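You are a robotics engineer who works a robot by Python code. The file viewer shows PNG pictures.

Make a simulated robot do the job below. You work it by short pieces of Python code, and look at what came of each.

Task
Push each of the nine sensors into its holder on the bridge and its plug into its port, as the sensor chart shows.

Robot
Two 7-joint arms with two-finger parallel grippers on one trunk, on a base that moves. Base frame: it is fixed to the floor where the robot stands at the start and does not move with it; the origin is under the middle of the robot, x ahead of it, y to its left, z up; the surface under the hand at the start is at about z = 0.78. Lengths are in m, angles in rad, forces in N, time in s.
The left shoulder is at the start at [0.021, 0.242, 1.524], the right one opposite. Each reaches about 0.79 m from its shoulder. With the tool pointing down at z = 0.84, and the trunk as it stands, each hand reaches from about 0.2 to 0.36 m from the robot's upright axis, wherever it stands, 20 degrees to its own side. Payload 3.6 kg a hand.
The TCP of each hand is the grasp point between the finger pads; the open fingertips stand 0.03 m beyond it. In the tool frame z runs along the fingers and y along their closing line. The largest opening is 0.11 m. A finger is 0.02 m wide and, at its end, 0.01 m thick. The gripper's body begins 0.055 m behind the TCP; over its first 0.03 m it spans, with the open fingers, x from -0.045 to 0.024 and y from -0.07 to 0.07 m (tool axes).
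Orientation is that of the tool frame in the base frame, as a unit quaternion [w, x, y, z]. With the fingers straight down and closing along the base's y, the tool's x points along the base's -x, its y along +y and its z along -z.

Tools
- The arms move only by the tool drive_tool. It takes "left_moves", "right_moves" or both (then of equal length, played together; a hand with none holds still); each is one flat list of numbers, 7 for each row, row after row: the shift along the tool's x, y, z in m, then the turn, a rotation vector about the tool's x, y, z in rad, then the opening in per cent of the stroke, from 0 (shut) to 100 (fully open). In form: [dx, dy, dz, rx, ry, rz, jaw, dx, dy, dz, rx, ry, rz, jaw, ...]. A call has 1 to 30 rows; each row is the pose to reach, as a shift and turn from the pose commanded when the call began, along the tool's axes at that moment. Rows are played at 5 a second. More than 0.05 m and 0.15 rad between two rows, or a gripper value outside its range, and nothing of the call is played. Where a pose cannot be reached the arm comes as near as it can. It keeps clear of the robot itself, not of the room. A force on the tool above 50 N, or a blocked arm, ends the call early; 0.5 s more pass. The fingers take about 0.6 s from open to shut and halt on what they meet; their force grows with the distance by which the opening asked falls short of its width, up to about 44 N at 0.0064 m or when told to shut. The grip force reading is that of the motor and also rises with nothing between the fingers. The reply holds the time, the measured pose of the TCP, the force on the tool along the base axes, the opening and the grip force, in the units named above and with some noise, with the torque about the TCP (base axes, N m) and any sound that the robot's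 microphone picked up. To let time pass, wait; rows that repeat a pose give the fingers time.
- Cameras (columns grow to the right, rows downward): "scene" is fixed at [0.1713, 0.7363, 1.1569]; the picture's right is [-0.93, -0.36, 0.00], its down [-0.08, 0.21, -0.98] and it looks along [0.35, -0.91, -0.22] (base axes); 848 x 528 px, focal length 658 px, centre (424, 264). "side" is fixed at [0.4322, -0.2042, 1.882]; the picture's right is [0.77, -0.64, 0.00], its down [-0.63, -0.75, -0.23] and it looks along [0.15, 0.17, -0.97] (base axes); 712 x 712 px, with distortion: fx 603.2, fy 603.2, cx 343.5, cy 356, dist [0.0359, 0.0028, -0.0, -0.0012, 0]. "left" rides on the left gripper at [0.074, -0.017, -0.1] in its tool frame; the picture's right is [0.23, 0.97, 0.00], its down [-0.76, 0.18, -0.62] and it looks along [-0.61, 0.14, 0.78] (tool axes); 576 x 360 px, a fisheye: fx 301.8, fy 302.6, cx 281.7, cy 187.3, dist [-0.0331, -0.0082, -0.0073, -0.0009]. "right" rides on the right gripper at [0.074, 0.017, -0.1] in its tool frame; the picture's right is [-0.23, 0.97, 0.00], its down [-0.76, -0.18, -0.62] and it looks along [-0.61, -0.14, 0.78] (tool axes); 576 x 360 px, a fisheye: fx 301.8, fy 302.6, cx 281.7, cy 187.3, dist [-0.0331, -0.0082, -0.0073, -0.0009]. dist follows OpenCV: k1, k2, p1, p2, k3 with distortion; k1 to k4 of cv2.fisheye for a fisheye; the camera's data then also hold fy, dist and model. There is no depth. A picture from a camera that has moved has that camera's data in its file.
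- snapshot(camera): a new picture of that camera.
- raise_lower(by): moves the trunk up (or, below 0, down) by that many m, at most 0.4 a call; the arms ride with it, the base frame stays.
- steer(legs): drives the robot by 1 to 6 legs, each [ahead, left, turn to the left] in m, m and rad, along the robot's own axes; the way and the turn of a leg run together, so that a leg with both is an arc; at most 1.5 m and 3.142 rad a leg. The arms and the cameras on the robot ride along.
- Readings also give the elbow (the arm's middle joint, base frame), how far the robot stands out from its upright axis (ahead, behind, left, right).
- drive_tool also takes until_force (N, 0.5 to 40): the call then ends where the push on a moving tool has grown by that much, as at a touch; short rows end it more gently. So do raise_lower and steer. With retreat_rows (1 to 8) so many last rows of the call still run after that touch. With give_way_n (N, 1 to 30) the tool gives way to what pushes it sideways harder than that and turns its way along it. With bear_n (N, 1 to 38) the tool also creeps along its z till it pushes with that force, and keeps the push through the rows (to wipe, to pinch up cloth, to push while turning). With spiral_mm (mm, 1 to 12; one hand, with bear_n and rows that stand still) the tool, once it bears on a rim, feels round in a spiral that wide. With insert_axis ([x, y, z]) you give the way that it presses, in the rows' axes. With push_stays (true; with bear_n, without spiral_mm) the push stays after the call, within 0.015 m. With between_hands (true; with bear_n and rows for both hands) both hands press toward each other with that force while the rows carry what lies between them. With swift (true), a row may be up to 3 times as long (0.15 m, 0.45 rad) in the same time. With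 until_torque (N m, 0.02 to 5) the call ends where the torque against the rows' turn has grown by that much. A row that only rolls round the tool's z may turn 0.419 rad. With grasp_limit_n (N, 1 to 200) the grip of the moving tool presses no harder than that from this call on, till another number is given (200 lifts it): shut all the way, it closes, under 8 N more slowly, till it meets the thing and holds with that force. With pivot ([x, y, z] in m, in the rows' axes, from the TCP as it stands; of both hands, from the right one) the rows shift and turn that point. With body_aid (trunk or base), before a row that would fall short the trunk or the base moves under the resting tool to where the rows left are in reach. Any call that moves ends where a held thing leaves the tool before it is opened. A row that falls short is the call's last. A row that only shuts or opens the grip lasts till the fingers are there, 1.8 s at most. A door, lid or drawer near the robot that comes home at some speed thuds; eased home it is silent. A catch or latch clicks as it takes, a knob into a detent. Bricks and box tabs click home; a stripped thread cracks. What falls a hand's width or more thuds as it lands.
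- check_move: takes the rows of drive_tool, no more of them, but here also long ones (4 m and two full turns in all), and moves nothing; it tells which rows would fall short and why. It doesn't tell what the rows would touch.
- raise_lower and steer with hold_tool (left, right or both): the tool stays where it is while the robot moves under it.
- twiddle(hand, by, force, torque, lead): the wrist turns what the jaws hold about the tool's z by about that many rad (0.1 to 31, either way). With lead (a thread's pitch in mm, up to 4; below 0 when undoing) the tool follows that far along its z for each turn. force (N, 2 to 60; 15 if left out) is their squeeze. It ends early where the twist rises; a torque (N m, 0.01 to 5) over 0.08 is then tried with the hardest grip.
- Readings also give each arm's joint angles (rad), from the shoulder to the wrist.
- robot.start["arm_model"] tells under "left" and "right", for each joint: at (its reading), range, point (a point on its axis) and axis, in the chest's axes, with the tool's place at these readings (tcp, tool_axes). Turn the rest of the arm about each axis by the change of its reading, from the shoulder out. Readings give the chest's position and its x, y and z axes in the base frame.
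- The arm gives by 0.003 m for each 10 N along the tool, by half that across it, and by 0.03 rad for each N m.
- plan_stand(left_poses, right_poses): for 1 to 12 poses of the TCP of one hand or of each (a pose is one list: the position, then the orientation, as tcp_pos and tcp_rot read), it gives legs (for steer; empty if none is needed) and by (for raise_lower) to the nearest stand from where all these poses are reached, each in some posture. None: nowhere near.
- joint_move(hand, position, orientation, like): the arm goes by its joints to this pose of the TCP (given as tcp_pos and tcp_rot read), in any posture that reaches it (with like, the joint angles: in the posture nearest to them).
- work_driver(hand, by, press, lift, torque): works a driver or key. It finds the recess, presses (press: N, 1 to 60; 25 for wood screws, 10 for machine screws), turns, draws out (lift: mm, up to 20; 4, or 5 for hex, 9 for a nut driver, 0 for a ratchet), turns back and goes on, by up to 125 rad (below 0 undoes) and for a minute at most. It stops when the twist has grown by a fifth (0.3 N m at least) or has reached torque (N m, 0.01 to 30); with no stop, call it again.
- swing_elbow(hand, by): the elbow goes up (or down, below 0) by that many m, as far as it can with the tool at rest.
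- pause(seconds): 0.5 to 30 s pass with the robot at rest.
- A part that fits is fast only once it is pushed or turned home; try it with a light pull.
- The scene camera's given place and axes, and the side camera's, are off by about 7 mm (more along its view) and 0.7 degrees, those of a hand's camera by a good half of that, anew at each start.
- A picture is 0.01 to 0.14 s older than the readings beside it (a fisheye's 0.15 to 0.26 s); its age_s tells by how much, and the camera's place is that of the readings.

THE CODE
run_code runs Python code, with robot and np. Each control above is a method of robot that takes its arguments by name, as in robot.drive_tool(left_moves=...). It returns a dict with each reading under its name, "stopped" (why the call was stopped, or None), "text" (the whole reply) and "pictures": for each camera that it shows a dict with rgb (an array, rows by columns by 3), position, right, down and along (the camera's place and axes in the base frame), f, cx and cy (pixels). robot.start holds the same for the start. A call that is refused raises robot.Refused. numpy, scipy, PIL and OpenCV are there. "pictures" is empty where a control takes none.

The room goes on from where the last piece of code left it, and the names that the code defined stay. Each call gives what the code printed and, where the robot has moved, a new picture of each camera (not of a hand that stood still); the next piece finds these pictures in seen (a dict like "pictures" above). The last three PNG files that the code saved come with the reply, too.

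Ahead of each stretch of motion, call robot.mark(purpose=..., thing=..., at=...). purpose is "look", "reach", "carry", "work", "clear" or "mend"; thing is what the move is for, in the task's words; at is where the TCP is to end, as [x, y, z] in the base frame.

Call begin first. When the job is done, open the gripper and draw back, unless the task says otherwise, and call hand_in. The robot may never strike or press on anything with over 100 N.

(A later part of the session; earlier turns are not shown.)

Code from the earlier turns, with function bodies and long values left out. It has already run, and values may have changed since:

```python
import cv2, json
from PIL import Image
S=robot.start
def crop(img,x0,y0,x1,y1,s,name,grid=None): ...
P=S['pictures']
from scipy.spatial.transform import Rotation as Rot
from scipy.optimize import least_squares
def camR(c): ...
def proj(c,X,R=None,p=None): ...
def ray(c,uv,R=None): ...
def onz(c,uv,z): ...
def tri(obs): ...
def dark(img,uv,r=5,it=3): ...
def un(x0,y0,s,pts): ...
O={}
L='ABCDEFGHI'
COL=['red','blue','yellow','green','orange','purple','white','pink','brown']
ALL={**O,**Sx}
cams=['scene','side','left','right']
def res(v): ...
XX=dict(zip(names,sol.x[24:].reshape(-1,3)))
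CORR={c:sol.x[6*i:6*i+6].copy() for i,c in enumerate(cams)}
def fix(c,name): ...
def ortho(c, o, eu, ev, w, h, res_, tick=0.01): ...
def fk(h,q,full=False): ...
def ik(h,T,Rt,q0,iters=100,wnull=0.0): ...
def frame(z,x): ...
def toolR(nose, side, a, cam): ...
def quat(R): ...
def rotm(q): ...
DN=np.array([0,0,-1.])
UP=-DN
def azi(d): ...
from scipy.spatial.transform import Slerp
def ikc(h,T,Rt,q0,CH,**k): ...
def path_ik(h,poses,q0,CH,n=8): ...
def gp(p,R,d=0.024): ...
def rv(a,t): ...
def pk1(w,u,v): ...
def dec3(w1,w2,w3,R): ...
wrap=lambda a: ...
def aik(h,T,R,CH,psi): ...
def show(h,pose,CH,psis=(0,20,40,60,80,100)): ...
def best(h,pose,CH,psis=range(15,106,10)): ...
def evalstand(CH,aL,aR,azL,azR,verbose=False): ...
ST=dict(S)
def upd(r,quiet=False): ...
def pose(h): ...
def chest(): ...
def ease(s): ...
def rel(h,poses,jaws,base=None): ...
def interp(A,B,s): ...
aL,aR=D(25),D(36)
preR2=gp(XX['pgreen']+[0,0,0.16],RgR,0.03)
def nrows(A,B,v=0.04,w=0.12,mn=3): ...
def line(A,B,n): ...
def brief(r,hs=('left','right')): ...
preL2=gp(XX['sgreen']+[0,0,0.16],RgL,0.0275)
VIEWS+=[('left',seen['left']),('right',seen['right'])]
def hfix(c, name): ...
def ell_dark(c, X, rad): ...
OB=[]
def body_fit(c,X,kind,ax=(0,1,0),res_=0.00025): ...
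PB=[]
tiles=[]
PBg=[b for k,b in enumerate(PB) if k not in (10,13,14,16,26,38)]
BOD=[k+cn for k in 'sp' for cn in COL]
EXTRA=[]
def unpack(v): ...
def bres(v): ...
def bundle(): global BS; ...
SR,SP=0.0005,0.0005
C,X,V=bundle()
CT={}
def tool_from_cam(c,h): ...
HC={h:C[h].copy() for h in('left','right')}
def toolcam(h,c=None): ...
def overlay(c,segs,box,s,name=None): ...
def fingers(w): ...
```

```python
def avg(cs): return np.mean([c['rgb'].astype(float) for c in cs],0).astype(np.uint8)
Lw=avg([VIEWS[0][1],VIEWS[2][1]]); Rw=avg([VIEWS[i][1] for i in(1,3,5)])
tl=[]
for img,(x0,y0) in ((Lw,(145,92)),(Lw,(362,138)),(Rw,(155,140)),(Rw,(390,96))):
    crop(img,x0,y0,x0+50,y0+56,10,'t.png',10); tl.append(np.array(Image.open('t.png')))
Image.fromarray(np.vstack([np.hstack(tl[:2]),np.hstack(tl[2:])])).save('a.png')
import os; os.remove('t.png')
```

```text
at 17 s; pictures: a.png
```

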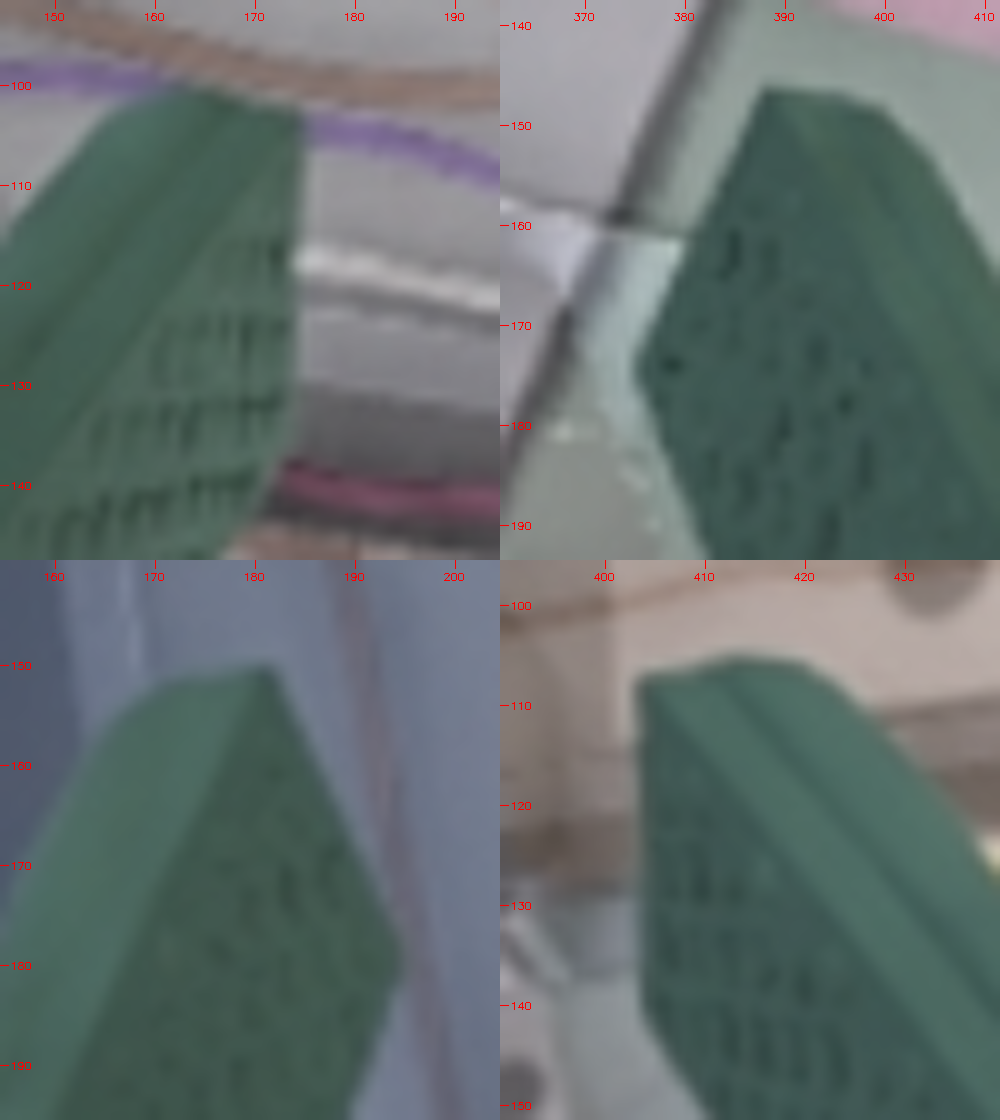

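```python
FO={'left':[(0.1098,-1,1,175.3,102.8),(0.1098,-1,-1,174.0,134.5),(0.1098,1,1,388.0,145.9),(0.1098,1,-1,374.7,174.5),(0.0238,-1,1,261.3,118.2),(0.0238,1,1,310.9,127.6),(0.0238,1,-1,301.6,157.6)],
    'right':[(0.11,-1,1,181.6,149.6),(0.11,-1,-1,194.9,178.7),(0.11,1,1,403.1,107.3),(0.11,1,-1,403.4,140.0)]}
def fres_(C,g):
    r=[(g[0]-0.01)/0.001,(g[1]-0.03)/0.0007,g[2]/0.0005]
    for h in FO:
        R=CT[h][1]@Rot.from_rotvec(C[h][:3]).as_matrix(); p=CT[h][0]+CT[h][1]@C[h][3:]
        Xs=np.array([[sx*g[0],sy*(w/2+g[2]),g[1]] for w,sy,sx,u,v in FO[h]])
        r+=list(((proj(P[h],Xs,R,p)-np.array([f[3:] for f in FO[h]]))/0.6).ravel())
    return np.array(r)
FG=np.array([0.0093,0.0293,0.0])
def fres(C,X):
    r0=fres_(C,FG); J=np.array([(fres_(C,FG+1e-4*e)-r0)/1e-4 for e in np.eye(3)]).T
    d=-np.linalg.lstsq(J,r0,rcond=None)[0]; fres.g=FG+d; return r0+J@d
EXTRA=[fres]; SR,SP=0.001,0.0009
# the readings beside a picture are a second measure of the same pose: average them in
RD={0:[0.4006,0.0955,1.0514],1:[0.4402,-0.3606,1.1299],2:[0.5278,0.0223,0.9527],3:[0.5690,-0.4320,1.0294],4:[0.4566,0.1364,0.9764],5:[0.4555,-0.2302,0.9726],6:[0.456,0.1367,0.8768],7:[0.455,-0.2307,0.8727]}
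for i,(h,c) in enumerate(VIEWS):
    p,R=tool_from_cam(c,h); c2=dict(c); c2['position']=c['position']+(np.array(RD[i])-p)*0.5; VIEWS[i]=(h,c2)
SP=0.0007
C,X,V=bundle(); fres(C,X); print(fres.g, fres(C,X).round(1))
for n in BOD: print(n,X[n].round(4),((X[n]-XX[n])*1000).round(1))
```

```text
cost 46.67807145429333 421
{'scene': [0.0035, 0.0136, -0.0087, 0.0037, -0.0017, -0.003], 'side': [-0.0047, -0.0002, -0.0045, 0.0035, 0.0006, -0.0033], 'left': [0.0025, -0.0021, 0.0034, -0.0002, 0.0037, -0.0011], 'right': [-0.002, 0.0074, -0.0063, -0.0062, 0.0003, 0.0039]}
[[-0.  -0.4  0.2 -0.3  0.   0.5]
 [-0.2 -0.1 -0.3  0.2  0.  -0. ]
 [ 0.3  0.5  0.2 -0.7  0.  -0.3]
 [-0.   0.3  0.  -0.1 -0.6  0.3]
 [ 0.2 -0.1  0.2 -0.1  0.2 -0.3]
 [-0.4  0.5  3.4 -0.8  0.6 -0.4]
 [-0.2  0.1 -0.4  1.3 -0.5 -0.3]
 [ 0.2 -0.7 -2.4  2.   0.2  0.8]]
[6.305e-01 1.013e-01 8.426e-01 7.075e-01 9.830e-02 8.388e-01 9.000e-04
 4.000e-04]
sd [2.5 1.4 1.3 0.3 0.7 0.9 1.9 1.3 1.4 0.3 0.6 0.9 0.6 0.4 1.  0.6 0.5 1.
 1.5 1.6]
[0.00922434 0.02888704 0.00053071] [-0.8 -1.6  1.1  0.3  0.1 -0.3  1.  -0.2  0.6  0.5 -1.4 -0.2 -1.4  0.1
  0.  -0.5  1.1  0.5  0.3  0.1 -1.  -0.3 -0.1 -0.1 -0.1]
sred [0.3807 0.0672 0.7902] [ 1.3 -3.1 -0.2]
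sblue [0.4127 0.1434 0.7902] [ 1.5 -1.9 -0.1]
syellow [0.433  0.0679 0.7902] [ 1.7 -2.3 -0.1]
sgreen [0.4568 0.1439 0.7902] [ 1.3 -2.  -0.1]
sorange [0.4814 0.0675 0.7902] [ 1.5 -2.5 -0. ]
spurple [0.5139 0.1584 0.7902] [ 1.7 -1.9 -0.1]
swhite [0.5303 0.0682 0.7902] [ 1.8 -1.8 -0.2]
spink [0.5624 0.1659 0.7902] [ 1.7 -2.3 -0.2]
sbrown [0.5789 0.0676 0.7902] [ 1.5 -2.3 -0.1]
pred [ 0.3816 -0.3251  0.7881] [ 1.7 -3.4 -0.1]
pblue [ 0.4054 -0.2497  0.7881] [ 1.6 -1.9 -0.1]
pyellow [ 0.4331 -0.3254  0.7881] [ 2.3 -3.6 -0.1]
pgreen [ 0.4573 -0.2492  0.7881] [ 1.7 -2.5 -0.2]
porange [ 0.482  -0.3252  0.7881] [ 1.6 -2.2 -0.1]
ppurple [ 0.5024 -0.2343  0.7881] [ 1.5 -3.1 -0.2]
pwhite [ 0.5308 -0.3251  0.7881] [ 1.8 -2.7 -0.1]
ppink [ 0.5556 -0.227   0.7881] [ 1.8 -2.4 -0.2]
pbrown [ 0.5797 -0.3248  0.7881] [ 1.5 -2.6 -0.1]
at 17 s; pictures: none, as the robot has not moved
```

```python
XX=dict(X); HC={h:C[h].copy() for h in('left','right')}; CORR['scene']=C['scene'].copy(); CORR['side']=C['side'].copy()
LOG={'left':[],'right':[]}
def fkw(h,r=None):
    r=r or ST; T,R=fk(h,r[h+'_joint angles']); cp=np.array(r['chest position']); cR=np.array(r['chest axes']).T
    return cp+cR@T,cR@R
def upd(r,quiet=True):
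    for k,v in r.items():
        if k!='pictures': ST[k]=v
    for h in LOG:
        if h+'_tcp_pos' in r: LOG[h].append(dict(t=r['time_s'],p=np.array(r[h+'_tcp_pos']),R=rotm(r[h+'_tcp_rot']),q=np.array(r[h+'_joint angles']),cp=np.array(r['chest position']),cR=np.array(r['chest axes']).T,F=np.array(r[h+'_ft_force'])))
    return r
robot.mark(purpose='reach',thing='green sensor and its plug',at=list(pose('left')[0]))
r=brief(upd(robot.swing_elbow(hand='left',by=0.14)))
r=brief(upd(robot.raise_lower(by=-0.12,hold_tool='both'))); print(ST['chest position'],ST['chest axes'])
for h in LOG:
    print(h,(pose(h)[0]-fkw(h)[0]).round(4),Rot.from_matrix(pose(h)[1]@fkw(h)[1].T).as_rotvec().round(4))
```

```text
t=19.1 stopped=None
 left: p=[0.456, 0.1367, 0.8763] q=[-0.152, 0.69, 0.691, 0.152] F=[1.1, -0.2, -0.6] T=[-0.01, -0.01, -0.01] w=0.0238 g=0.1 J=[0.95, 0.58, -1.68, 1.82, 1.52, -2.11, 0.54] el=[0.38, 0.32, 1.15]
 right: p=[0.456, -0.2286, 0.8719] q=[0.219, 0.673, -0.671, 0.218] F=[0.1, -0.1, -0.2] T=[0.01, 0.02, 0.02] w=0.11 g=0.0 J=[1.18, 0.24, -2.04, 1.61, 1.79, -2.1, 0.74] el=[0.44, -0.36, 1.18]
t=21.6 stopped=None
 left: p=[0.4585, 0.1363, 0.8751] q=[-0.152, 0.69, 0.691, 0.152] F=[-0.5, -0.3, -0.5] T=[0.04, 0.0, 0.0] w=0.0238 g=0.1 J=[1.34, 0.66, -1.76, 2.2, 1.99, -2.36, 0.92] el=[0.44, 0.34, 1.1]
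 right: p=[0.4562, -0.2287, 0.8722] q=[0.219, 0.673, -0.671, 0.218] F=[0.3, 0.0, -0.2] T=[-0.05, 0.04, -0.02] w=0.11 g=0.1 J=[1.58, 0.28, -2.07, 2.01, 2.16, -2.2, 1.03] el=[0.5, -0.37, 1.15]
[0.1751, -0.072, 1.2039] [[0.9912, 0.0, -0.1327], [0.0, 1.0, 0.0], [0.1327, 0.0, 0.9912]]
left [ 0.0032  0.0008 -0.0001] [ 0.0003 -0.0008 -0.0007]
right [ 0.0014  0.0004 -0.0004] [0.0008 0.0002 0.0016]
at 22 s; pictures: scene, side
```

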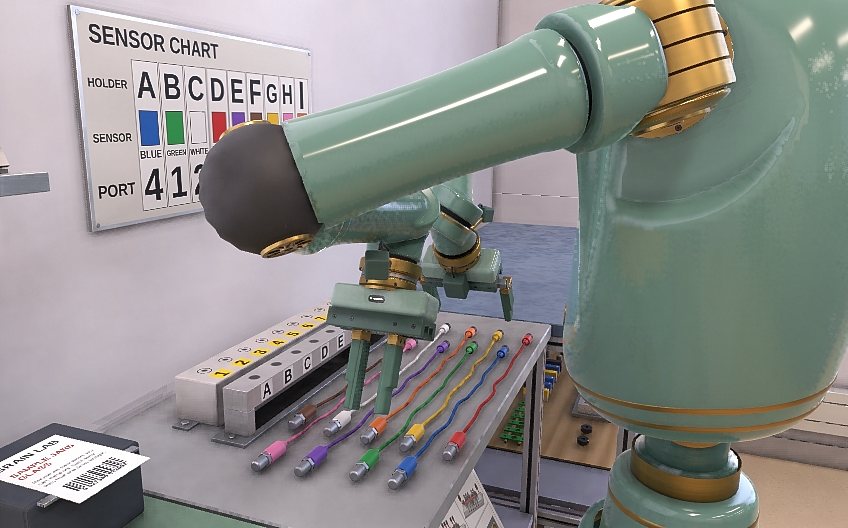

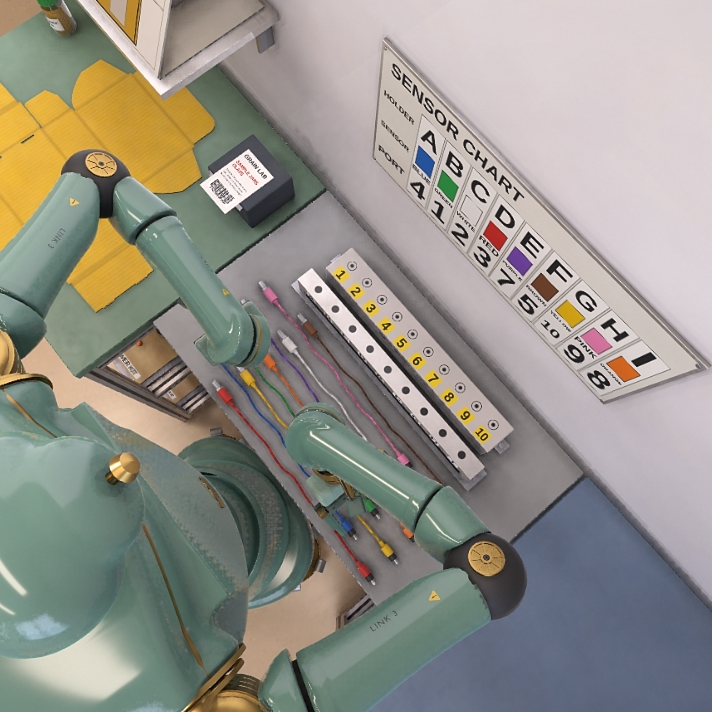

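```python
def fk_log(h,e):
    T,R=fk(h,e['q']); return e['cp']+e['cR']@T
def fk_est(h):
    Lg=LOG[h][-400:]
    for e in Lg:
        if 'fk' not in e: e['fk']=fk_log(h,e)
    Lf=[e for e in Lg if np.linalg.norm(e['F'])<3] or Lg
    Q=np.array([e['q'] for e in Lf]); Y=np.array([e['p']-e['fk'] for e in Lf])
    k=lambda A,B:0.002**2*np.exp(-((A[:,None]-B[None])**2).sum(2)/(2*1.6**2))
    K=k(Q,Q)+0.001**2*np.eye(len(Q)); ks=k(Lg[-1]['q'][None],Q); w=np.linalg.solve(K,ks.T)
    return Lg[-1]['fk']+(w.T@Y)[0], 0.002**2-(ks@w)[0,0]+0.0004**2
def meas(h):
    p,v=fk_est(h); Rf=fkw(h)[1]; Rm=pose(h)[1]
    return p,interp((p,Rm),(p,Rf),0.4)[1],v
EST={h:meas(h) for h in LOG}
def cur(h): return EST[h][0].copy(),EST[h][1].copy()
JAW={'left':0.024,'right':0.11}
def after(r,tg,exact):
    upd(r)
    for h in LOG:
        p,R,v=meas(h)
        if h in tg and not exact: EST[h]=(p,R,v); continue
        p0,R0=tg[h] if h in tg else EST[h][:2]; v0=EST[h][2]+(0.0003**2 if h in tg else 0.0001**2)
        if np.linalg.norm(ST[h+'_ft_force'])>3: EST[h]=(p0,R0,v0); continue
        if np.linalg.norm(p-p0)>0.004: print('!!',h,'off its aim by',((p-p0)*1000).round(1)); EST[h]=(p,R,v); continue
        g=v0/(v0+v); EST[h]=(p0+g*(p-p0),interp((p0,R0),(p,R),0.35)[1],max(v0*(1-g),0.0003**2))
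def drive(left=None,right=None,jl=None,jr=None,check=False,show=True,**kw):
    a={}; tg={}
    for h,ps,j in(('left',left,jl),('right',right,jr)):
        if ps is None: continue
        j=JAW[h] if j is None else j
        a[h+'_moves']=rel(h,ps,j,cur(h)); tg[h]=ps[-1]
        if not check: JAW[h]=j if np.isscalar(j) else j[-1]
    if check: t=robot.check_move(**a)['text']; print(t); return t
    r=robot.drive_tool(**a,**kw)
    after(r,tg,r['stopped'] is None and not({'bear_n','give_way_n'}&set(kw)))
    if show: brief(r,list(tg))
    return r
TZ=0.7815
def grasp_pose(kind,c,a,nose=None,clear=0.0012,along=None):
    nose=np.array(nose if nose is not None else ([0,1,0] if kind=='s' else [0,-1,0]),float)
    R=toolR(nose,UP,a,1); tz=TZ+clear+0.03*np.cos(a)+0.01*np.sin(a)
    d=(tz-c[2])/np.cos(a); g=c+nose*((0.002 if kind=='s' else 0.004) if along is None else along)
    return g-d*R[:,2],R
gL=grasp_pose('s',XX['sgreen'],aL); gR=grasp_pose('p',XX['pgreen'],aR); print(gL[0],gR[0])
pl=line(cur('left'),gL,7); pr=line(cur('right'),gR,7)
t=drive(pl,pr,0.024,0.020,check=True)
if 'every row' in t:
    robot.mark(purpose='reach',thing='green sensor and its plug',at=list(gL[0]))
    pl=[cur('left')]+pl; pr=[cur('right')]+pr
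    pl[0]=interp(cur('left'),gL,0.01); pr[0]=interp(cur('right'),gR,0.01)
    r=drive(pl,pr,0.024,0.020)
```

```text
[0.45677583 0.13473707 0.81411542] [ 0.45728758 -0.23520221  0.81284836]
every row is in reach
t=24.0 stopped=None
 left: p=[0.4555, 0.1349, 0.8129] q=[-0.153, 0.69, 0.691, 0.152] F=[0.7, -0.3, -0.6] T=[-0.01, 0.02, 0.01] w=0.0238 g=0.0 J=[1.15, 0.64, -1.73, 2.07, 1.75, -2.29, 0.79] el=[0.42, 0.33, 1.05]
 right: p=[0.457, -0.2348, 0.8132] q=[0.219, 0.673, -0.672, 0.219] F=[-2.1, 0.3, 2.0] T=[-0.02, -0.03, -0.01] w=0.0197 g=0.1 J=[1.43, 0.28, -2.09, 1.88, 1.97, -2.16, 0.95] el=[0.48, -0.38, 1.11]
 ! left joints allow a turn about the tool's z of: [4.014, -2.269] | right joints allow a turn about the tool's z of: [2.269, -4.189]
at 24 s; pictures: scene, right, left, side
```

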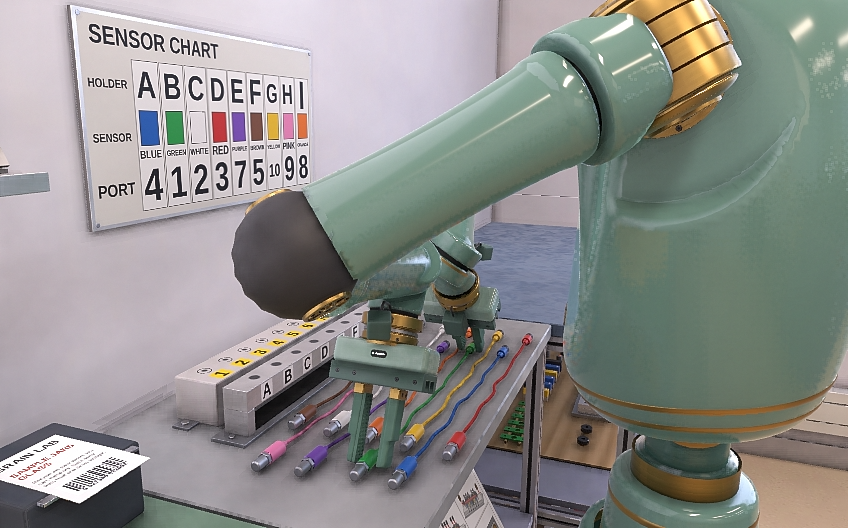

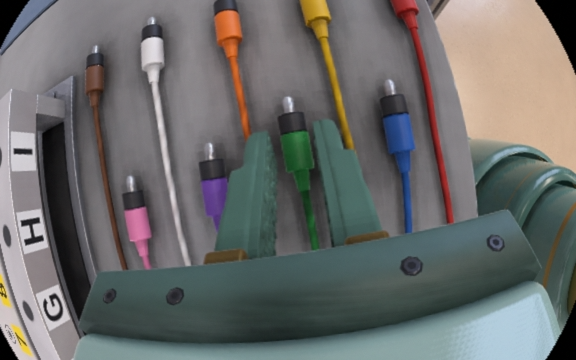

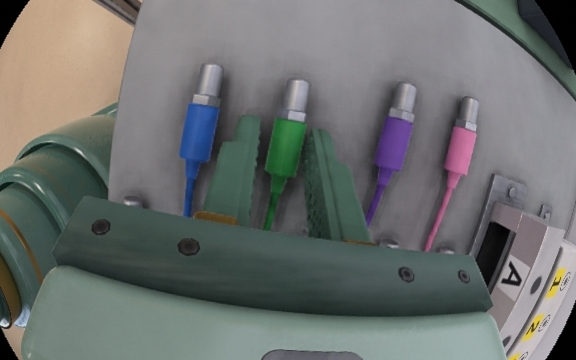

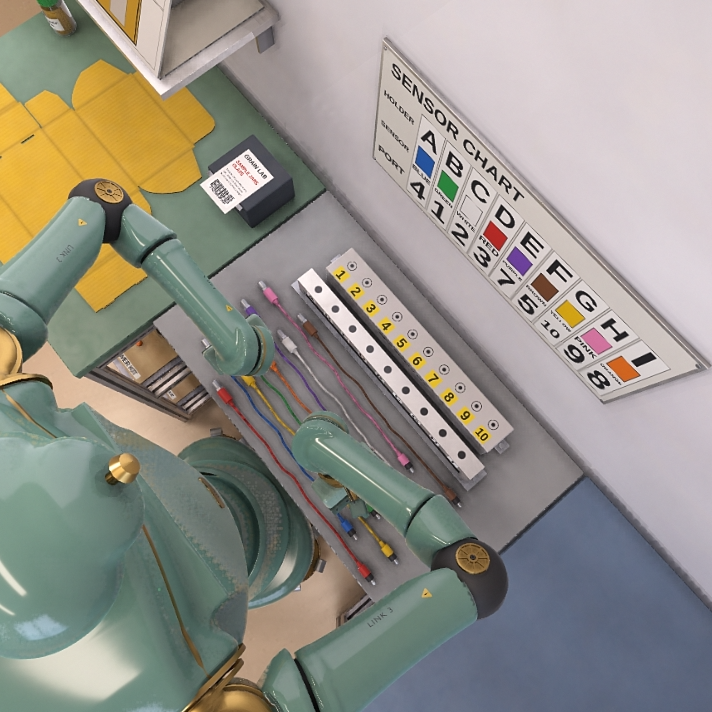

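```python
PROF={'s':[(-0.024,-0.014,0.003),(-0.014,0.014,0.008),(0.014,0.018,0.007),(0.018,0.034,0.0052)],
      'p':[(-0.0195,-0.0095,0.003),(-0.0095,0.0095,0.007),(0.0095,0.0195,0.0065),(0.0195,0.0285,0.002)]}
def part_segs(c,kind,cen,ax,col=(255,255,0)):
    ax=np.array(ax,float); v=c['position']-cen; v-=ax*(v@ax); dist=np.linalg.norm(v); v/=dist; w=np.cross(ax,v); out=[]
    for a,b,r in PROF[kind][1:]:
        t0=np.arccos(r/dist); ts=np.linspace(-t0,t0,13)
        arc=lambda s:[cen+ax*s+r*(v*np.cos(t)+w*np.sin(t)) for t in ts]
        out.append((arc(a)+arc(b)[::-1]+[arc(a)[0]],col))
    return out
def inhand(h,kind,cen,ax,img=None):
    c=toolcam(h,img); return overlay(c,part_segs(c,kind,cen,ax),(230,60,350,210),5)
def totool(ps,cen,ax): return ps[1].T@(cen-ps[0]),ps[1].T@np.array(ax,float)
IH={'left':totool(cur('left'),XX['sgreen'],[0,1,0]),'right':totool(cur('right'),XX['pgreen'],[0,-1,0])}
print(IH)
a0=np.hstack([inhand('left','s',*IH['left']),inhand('right','p',*IH['right'])]); Image.fromarray(a0).save('a.png')
robot.mark(purpose='reach',thing='green sensor and its plug',at=list(gL[0]))
r=drive([cur('left')],[cur('right')],0.0,0.0)
for h in IH: IH[h][0][1]=0; 
ims={h:robot.snapshot(camera=h)['pictures'][h] for h in IH}
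Image.fromarray(np.hstack([inhand('left','s',*IH['left'],ims['left']),inhand('right','p',*IH['right'],ims['right'])])).save('b.png')
```

```text
{'left': (array([-0.00185982,  0.00100601,  0.02494713]), array([9.06564891e-01, 6.52844073e-04, 4.22065956e-01])), 'right': (array([-3.08477466e-03, -9.64586225e-05,  2.80098537e-02]), array([8.08609444e-01, 1.94050154e-04, 5.88345757e-01]))}
t=26.2 stopped=None
 left: p=[0.4551, 0.1346, 0.8124] q=[-0.157, 0.689, 0.691, 0.153] F=[0.1, -0.1, -0.4] T=[0.01, 0.01, -0.03] w=0.0143 g=44.4 J=[1.15, 0.64, -1.74, 2.07, 1.76, -2.3, 0.8] el=[0.42, 0.33, 1.06]
 right: p=[0.4575, -0.2357, 0.8118] q=[0.219, 0.673, -0.671, 0.219] F=[-0.9, 0.1, 1.0] T=[-0.01, 0.04, 0.0] w=0.0126 g=43.5 J=[1.43, 0.28, -2.09, 1.89, 1.97, -2.16, 0.95] el=[0.49, -0.38, 1.11]
 ! left joints allow a turn about the tool's z of: [4.014, -2.269] | right joints allow a turn about the tool's z of: [2.269, -4.189]
at 26 s; pictures: scene, right, left, side, a.png, b.png
```

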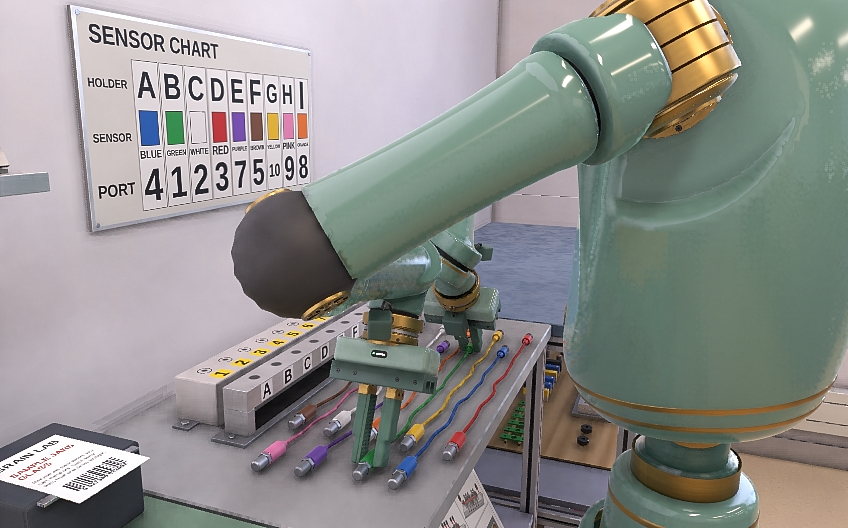

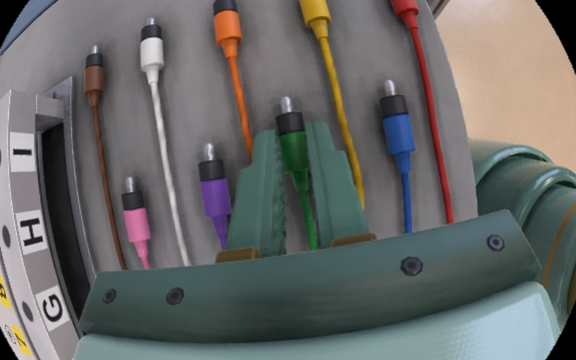

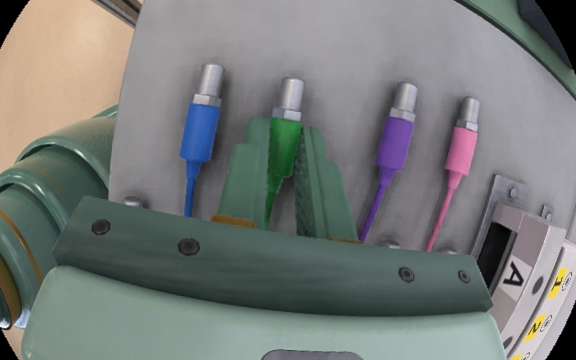

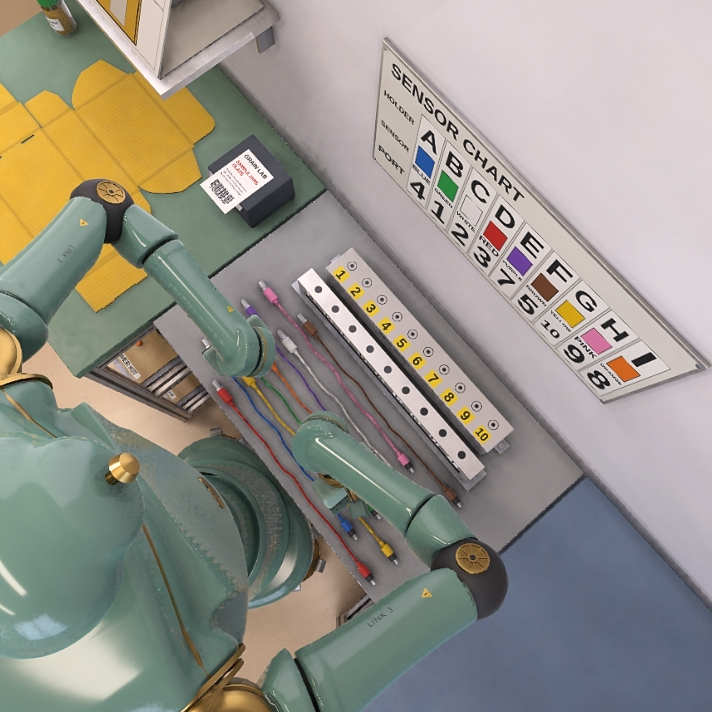

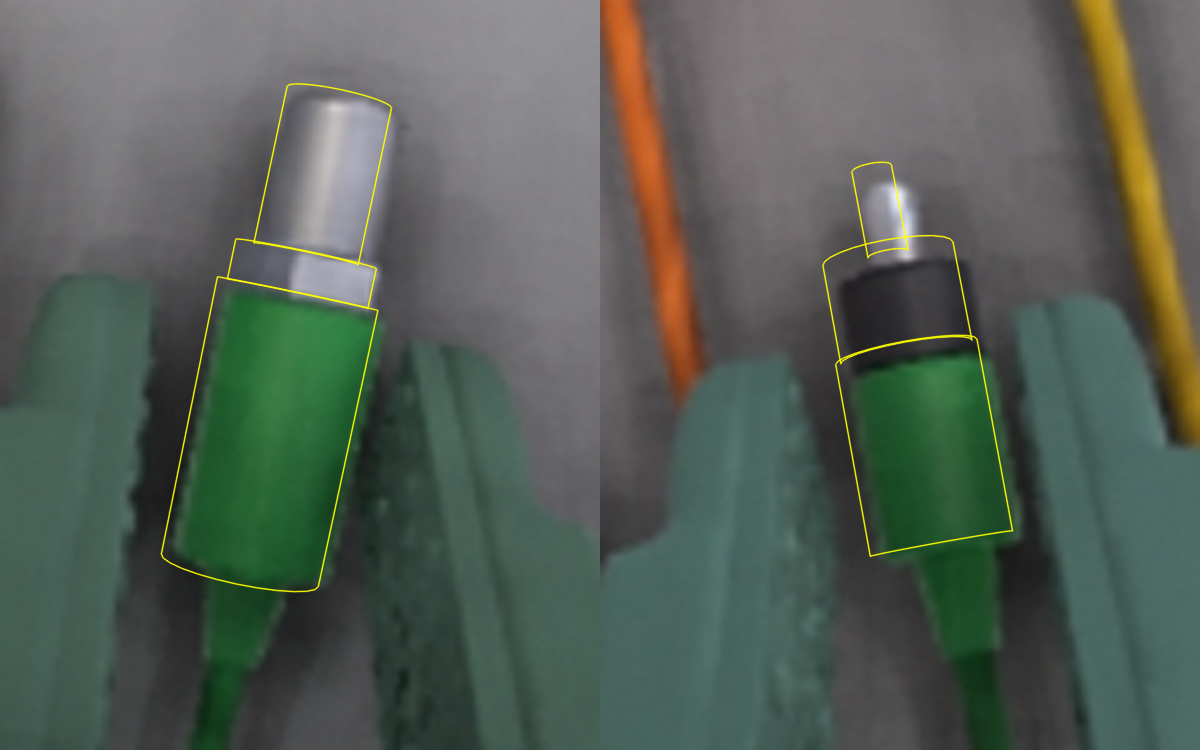

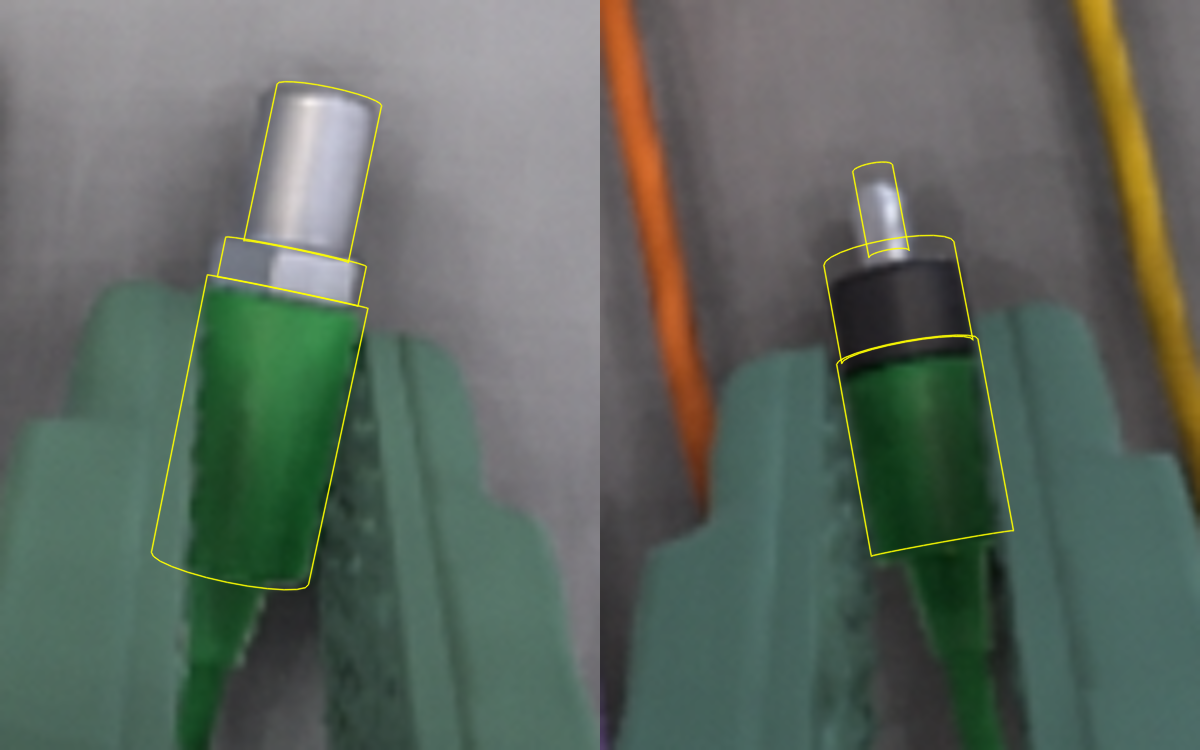

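```python
from scipy.interpolate import CubicSpline, PchipInterpolator
from scipy.spatial.transform import RotationSpline
PROF={'s':[(-0.0235,-0.0135,0.003),(-0.0135,0.0135,0.008),(0.0135,0.018,0.007),(0.018,0.0333,0.005)],
      'p':[(-0.019,-0.009,0.003),(-0.009,0.009,0.007),(0.009,0.0185,0.0064),(0.0185,0.028,0.0021)]}
TIP={'left':0.0333,'right':0.028}; KIND={'left':'s','right':'p'}
IH['left']=(IH['left'][0]-0.0005*IH['left'][1],IH['left'][1]); IH['right']=(IH['right'][0]-0.0015*IH['right'][1],IH['right'][1])
for h in IH:
    a=IH[h][1].copy(); a[1]=0; IH[h]=(IH[h][0],a/np.linalg.norm(a))
def lean(h): return np.arctan2(IH[h][1][2],IH[h][1][0])
def part(h,ps=None):
    p,R=ps or cur(h); return p+R@IH[h][0],R@IH[h][1]
def tip(h,ps=None):
    c,a=part(h,ps); return c+a*TIP[h]
def upright(h,az):
    R=toolR(DN,azi(az),lean(h),1); a=R@IH[h][1]
    return Rot.from_rotvec(np.cross(a,DN)).as_matrix()@R
def at_center(h,c,R): return np.array(c,float)-R@IH[h][0],R
def at_tip(h,t,R): return at_center(h,np.array(t,float)-R@IH[h][1]*TIP[h],R)
def spline(keys,n,off=np.zeros(3),rkeys=None):
    # keys: (s, point); rkeys: (s, R); the point rides at 'off' in the tool
    ss=np.array([k[0] for k in keys]); f=PchipInterpolator(ss,np.array([k[1] for k in keys]))
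    rs=np.array([k[0] for k in rkeys]); Rs=Rot.from_matrix([k[1] for k in rkeys])
    fine=np.linspace(0,1,201); q=Slerp(rs,Rs)(fine).as_quat()
    for i in range(1,len(q)):
        if q[i]@q[i-1]<0: q[i]*=-1
    from scipy.ndimage import gaussian_filter1d
    pad=np.vstack([2*q[0]-q[40:0:-1],q,2*q[-1]-q[-2:-42:-1]]); q=gaussian_filter1d(pad,10,axis=0)[40:-40]
    out=[]
    for u in np.linspace(0,1,n+1)[1:]:
        s=0.5*u+0.5*ease(u); R=Rot.from_quat([np.interp(s,fine,q[:,k]) for k in range(4)]).as_matrix()
        out.append((f(s)-R@off,R))
    return out
def steps(h,ps):
    ps=[cur(h)]+ps
    return max(np.linalg.norm(b[0]-a[0]) for a,b in zip(ps,ps[1:])),max(np.linalg.norm(Rot.from_matrix(a[1].T@b[1]).as_rotvec()) for a,b in zip(ps,ps[1:]))
def need(pl,pr):
    out=[]
    for a,b in zip(pl,pr):
        c1,a1=part('left',a); c2,a2=part('right',b); e1=c1-0.0235*a1; e2=c2-0.019*a2; d=e2-e1; l=np.linalg.norm(d); d/=l
        t1=np.arccos(np.clip(-a1@d,-1,1)); t2=np.arccos(np.clip(a2@d,-1,1)); out.append(l+0.03*(t1-np.sin(t1)+t2-np.sin(t2)))
    return np.array(out)
def carry_paths(port,wait,azR,azL,n,hover=0.012,zmid=0.93):
    cL,cR=part('left')[0],part('right')[0]; RL,RR=cur('left')[1],cur('right')[1]
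    RL1,RR1=upright('left',azL),upright('right',azR)
    e=XX[port]+[0,0,hover+TIP['right']]; wait=np.array(wait,float)
    m=cR+(e-cR)*[0.42,0.45,0]; m[2]=zmid-0.01
    m2=cR+(e-cR)*[0.93,0.88,0]; m2[2]=max(e[2]+0.03,zmid-0.02)
    pr=spline([(0,cR),(0.14,cR+[0.002,0.014,0.045]),(0.48,m),(0.8,m2),(1,e)],n,IH['right'][0],[(0,RR),(0.08,RR),(0.88,RR1),(1,RR1)])
    ml=cL+(wait-cL)*[0.45,0.5,0]; ml[2]=zmid-0.01
    pl=spline([(0,cL),(0.14,cL+[0.002,-0.006,0.045]),(0.48,ml),(1,wait)],n,IH['left'][0],[(0,RL),(0.05,RL),(1,RL1)])
    return pl,pr
pl,pr=carry_paths(1,[0.53,0.16,0.92],255,170,24)
print(steps('left',pl),steps('right',pr)); print(need([cur('left')]+pl,[cur('right')]+pr).round(3))
print(np.array([tip('right',p) for p in pr]).round(3)[::2])
t=drive(pl,pr,check=True)
```

```text
(np.float64(0.016222841329467243), np.float64(0.10940517659415158)) (np.float64(0.034669040405548315), np.float64(0.10325555860028439))
[0.348 0.346 0.342 0.337 0.332 0.326 0.316 0.303 0.287 0.269 0.252 0.236
 0.223 0.213 0.207 0.206 0.21  0.215 0.218 0.22  0.222 0.224 0.226 0.228
 0.229]
[[ 0.458 -0.275  0.796]
 [ 0.458 -0.269  0.815]
 [ 0.46  -0.258  0.835]
 [ 0.476 -0.229  0.86 ]
 [ 0.509 -0.182  0.885]
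 [ 0.549 -0.128  0.9  ]
 [ 0.591 -0.074  0.897]
 [ 0.64  -0.016  0.891]
 [ 0.679  0.034  0.885]
 [ 0.695  0.065  0.879]
 [ 0.704  0.085  0.867]
 [ 0.707  0.095  0.856]]
left hand would fall short: row 10, 11, 12, 13, 14, 15, 16, 17, 18, 19, 20, 21, 22, 23, 24 (row 10: joint 4 at its end (1 is at the shoulder); short by 0.004 m and 0.035 rad; the last pose is in reach with the trunk moved by 0.05 m; with body_aid the robot looks for a place from which the rows are in reach)
at 26 s; pictures: scene, side
```

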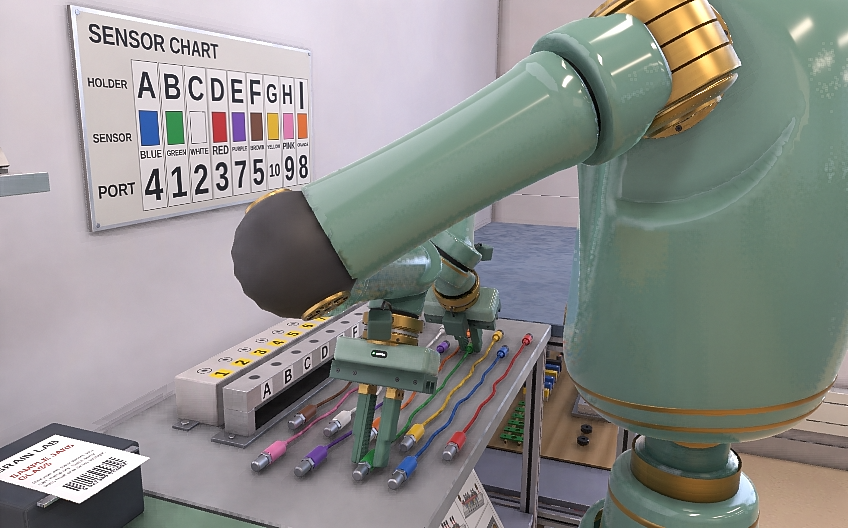

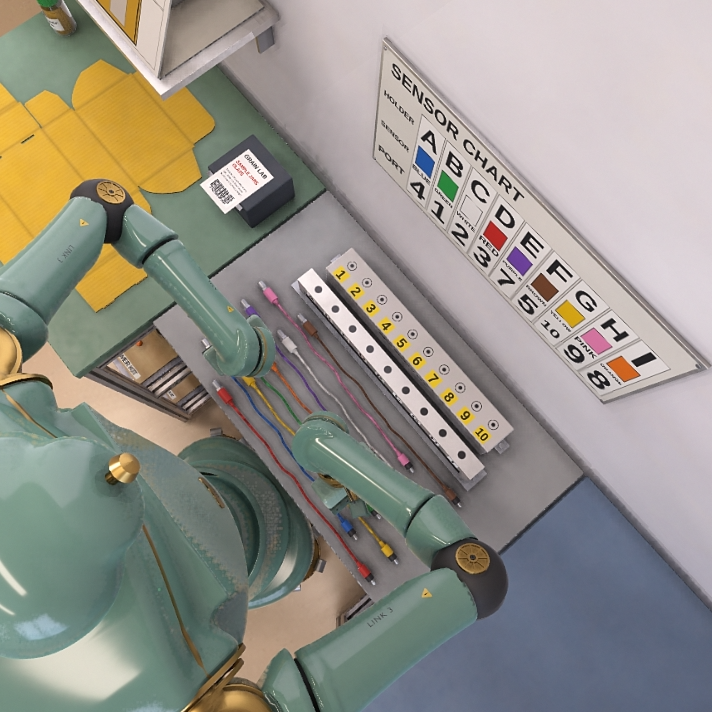

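```python
for wait,azL in (([0.575,0.14,0.895],150),([0.58,0.15,0.89],140),([0.585,0.16,0.885],130)):
    pl,pr=carry_paths(1,wait,255,azL,22,zmid=0.92)
    cL=part('left')[0]; wait=np.array(wait); ml=cL+(wait-cL)*[0.6,0.5,0]; ml[2]=0.885
    pl=spline([(0,cL),(0.14,cL+[0.004,-0.006,0.04]),(0.48,ml),(1,wait)],22,IH['left'][0],[(0,cur('left')[1]),(0.05,cur('left')[1]),(1,upright('left',azL))])
    print(steps('left',pl),steps('right',pr),need(pl,pr).max())
    t=drive(pl,pr,check=True)
    if 'every row' in t:
        robot.mark(purpose='carry',thing='green plug to port 1',at=list(pr[-1][0]))
        r=drive(pl,pr); break
```

```text
(np.float64(0.01574605217698033), np.float64(0.10898766649320289)) (np.float64(0.03786196754014469), np.float64(0.1126126474224041)) 0.3459279415054786
every row is in reach
t=31.6 stopped=None
 left: p=[0.5544, 0.152, 0.9033] q=[0.519, 0.219, 0.814, -0.142] F=[0.1, 0.3, 0.1] T=[-0.02, 0.05, -0.02] w=0.0142 g=44.0 J=[0.24, 1.19, -0.82, 2.26, -0.09, -0.52, 1.32] el=[0.23, 0.45, 1.07]
 right: p=[0.7015, 0.0748, 0.8938] q=[0.361, -0.543, 0.707, 0.274] F=[0.3, 0.1, -0.2] T=[-0.04, 0.0, 0.01] w=0.0126 g=44.5 J=[1.06, -0.05, -1.05, 0.96, 1.54, -0.9, -0.48] el=[0.45, -0.28, 1.03]
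 ! left joints allow a turn about the tool's z of: [5.236, -3.316] | right joints allow a turn about the tool's z of: [3.491, -2.443]
at 32 s; pictures: scene, right, left, side
```

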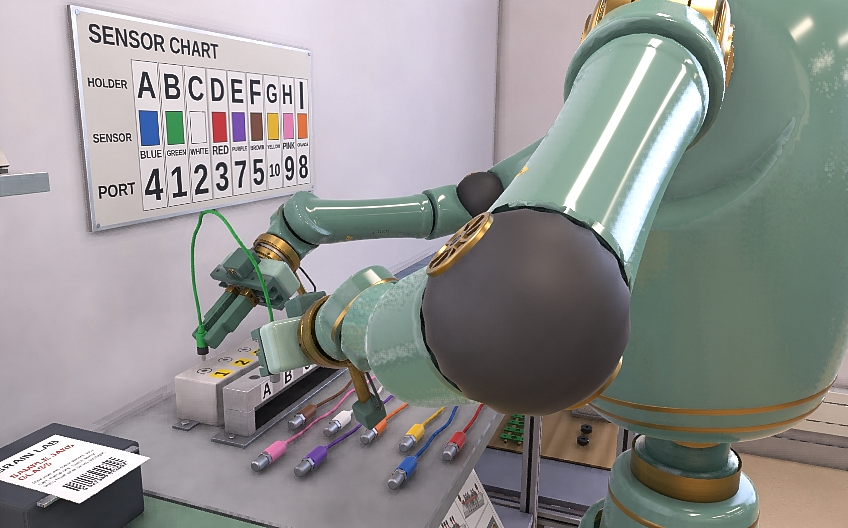

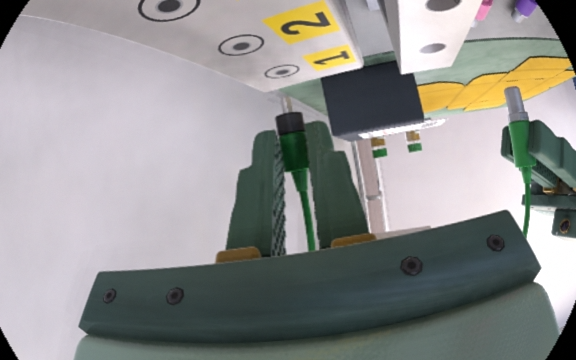

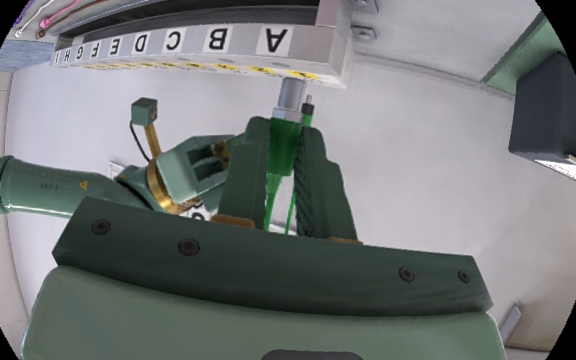

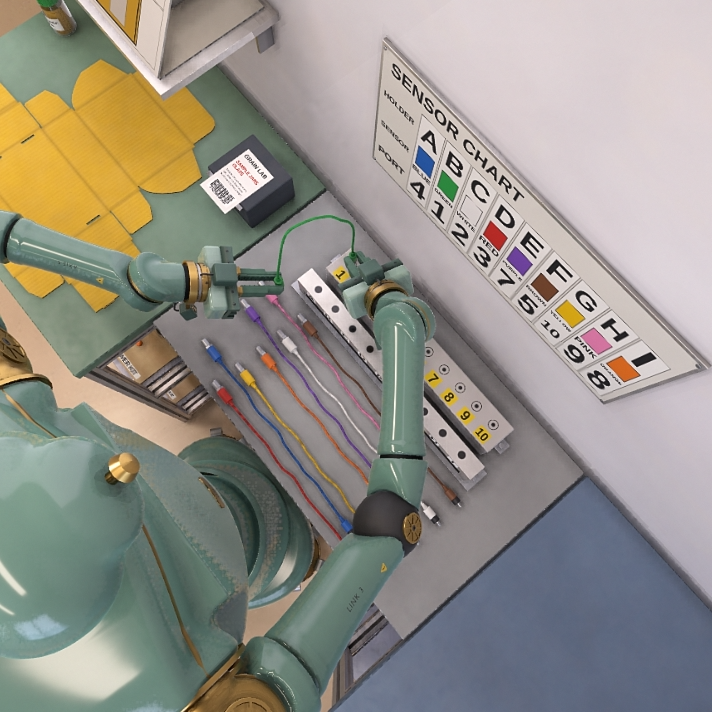

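```python
def wcam(h,img=None):
    c=toolcam(h,img or seen[h]); p,R=cur(h); o=dict(c); o['position']=p+R@c['position']
    for k in('right','down','along'): o[k]=R@c[k]
    return o
def circ(X,r): return [X+r*np.array([np.cos(t),np.sin(t),0]) for t in np.linspace(0,2*np.pi,25)]
def zoom(c,segs,X,hw,hh,size):
    u,v=proj(c,X)[0]; H,W=c['rgb'].shape[:2]
    x0=int(np.clip(u-hw,0,W-2*hw)); y0=int(np.clip(v-hh,0,H-2*hh))
    return overlay(c,segs,(x0,y0,x0+2*hw,y0+2*hh),size//(2*hw))
def aimview(h,n,name='a.png',pics=None):
    pics=pics or seen; o='left' if h=='right' else 'right'; cen,ax=part(h); X=XX[n]; tl=[]
    rr=(0.003,0.009) if h=='right' else (0.0065,)
    for c,hw,hh in((wcam(h,pics[h]),40,60),(wcam(o,pics[o]),25,38),(fix(pics['scene'],'scene'),20,30)):
        segs=part_segs(c,KIND[h],cen,ax)+[(circ(X,r),(255,0,0)) for r in rr]
        im=zoom(c,segs,(X+cen)/2,hw,hh,400); tl.append(cv2.resize(im,(400,600)))
    Image.fromarray(np.hstack(tl)).save(name)
    print('tip - hole',((tip(h)-X)*1000).round(1),'axis',ax.round(4))
aimview('right',1)
c=wcam('right'); overlay(c,[(circ(XX[n],r),(255,0,0)) for n in(1,2,3) for r in(0.003,0.009)]+[(circ(XX[n],0.0065),(255,0,0)) for n in 'AB'],(120,0,500,130),3,'b.png')
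```

```text
tip - hole [ 0.1 -0.1 12.6] axis [ 0.0013 -0.0013 -1.    ]
at 32 s; pictures: a.png, b.png
```

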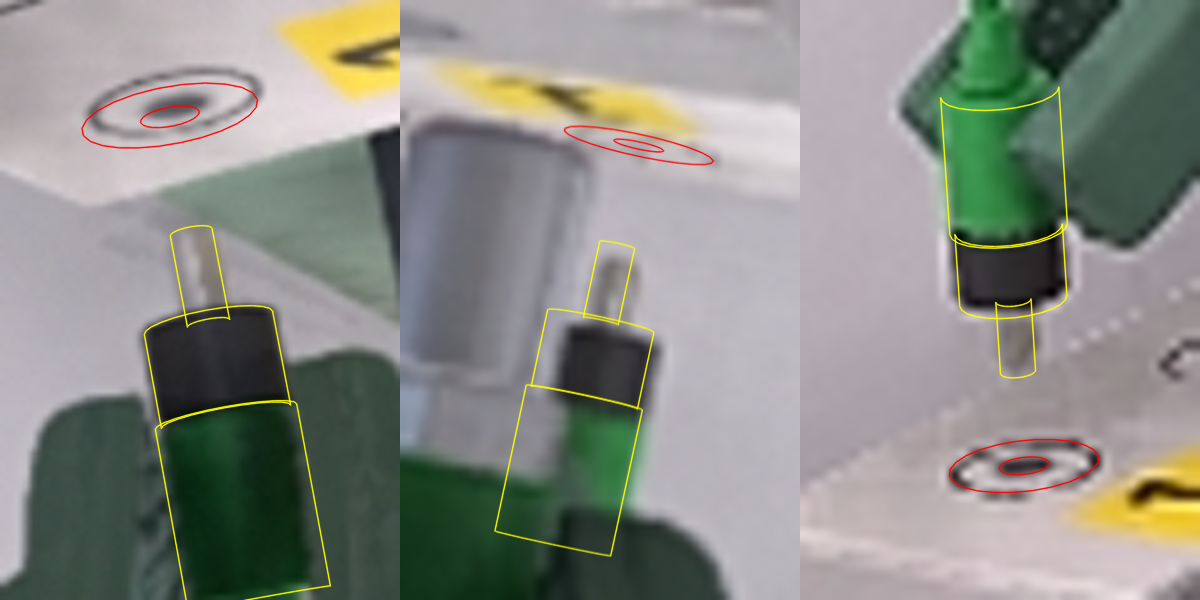

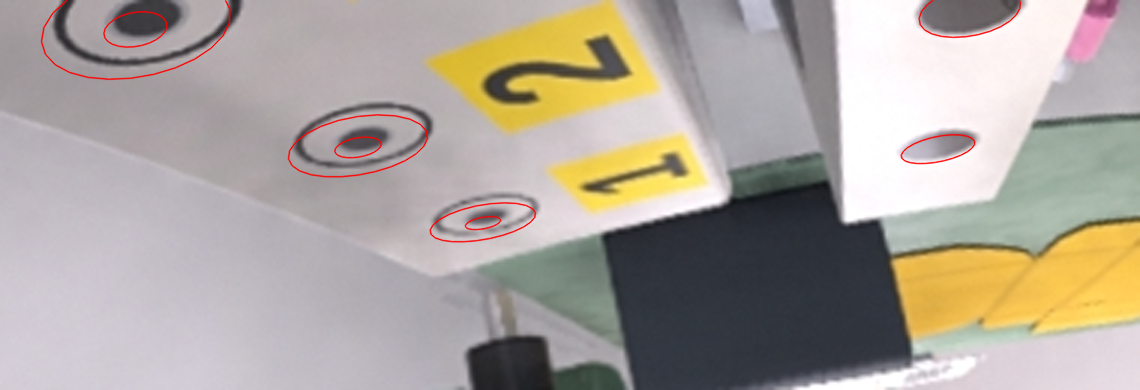

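```python
for n in range(1,11): XX[n]=XX[n]+[-0.0002,0,-0.0007]
def shift(ps,d): return (ps[0]+np.array(d,float),ps[1])
def report(h,n):
    p,R,v=meas(h); print('  measured tip - hole',((tip(h,(p,R))-XX[n])*1000).round(1),'axis',part(h,(p,R))[1].round(3))
Rup=upright('right',255)
tg=at_tip('right',XX[1]+[0,0,-0.014],Rup)
robot.mark(purpose='work',thing='green plug into port 1',at=list(tg[0]+[0,0,0.004]))
A=cur('right'); al=at_tip('right',XX[1]+[0,0,0.006],Rup)
ps=[interp(A,al,0.5),al]+[interp(al,tg,s) for s in np.linspace(0,1,8)[1:]]
r=drive(right=ps,until_force=10); report('right',1)
im={k:robot.snapshot(camera=k)['pictures'][k] for k in('left','right','scene')}
aimview('right',1,pics=im)
```

```text
t=33.9 stopped=stopped in row 9 (right hand): the force on the tool changed by as much as was asked; the commanded pose now lies on the row's line, as far along as the tool got
 right: p=[0.7012, 0.074, 0.8728] q=[0.358, -0.543, 0.706, 0.279] F=[-1.8, -2.4, -0.9] T=[-0.09, 0.12, 0.08] w=0.0126 g=44.1 J=[1.03, -0.08, -1.03, 0.88, 1.57, -0.88, -0.59] el=[0.45, -0.27, 1.02]
 ! right joints allow a turn about the tool's z of: [3.491, -2.443] | stopped in row 9 (right hand): the force on the tool changed by as much as was asked; the commanded pose now lies on the row's line, as far along as the tool got
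  measured tip - hole [ 0.2  0.4 -3.9] axis [-0.004  0.003 -1.   ]
tip - hole [ 0.2  0.4 -3.9] axis [-0.0037  0.0029 -1.    ]
at 34 s; pictures: scene, right, side, a.png
```

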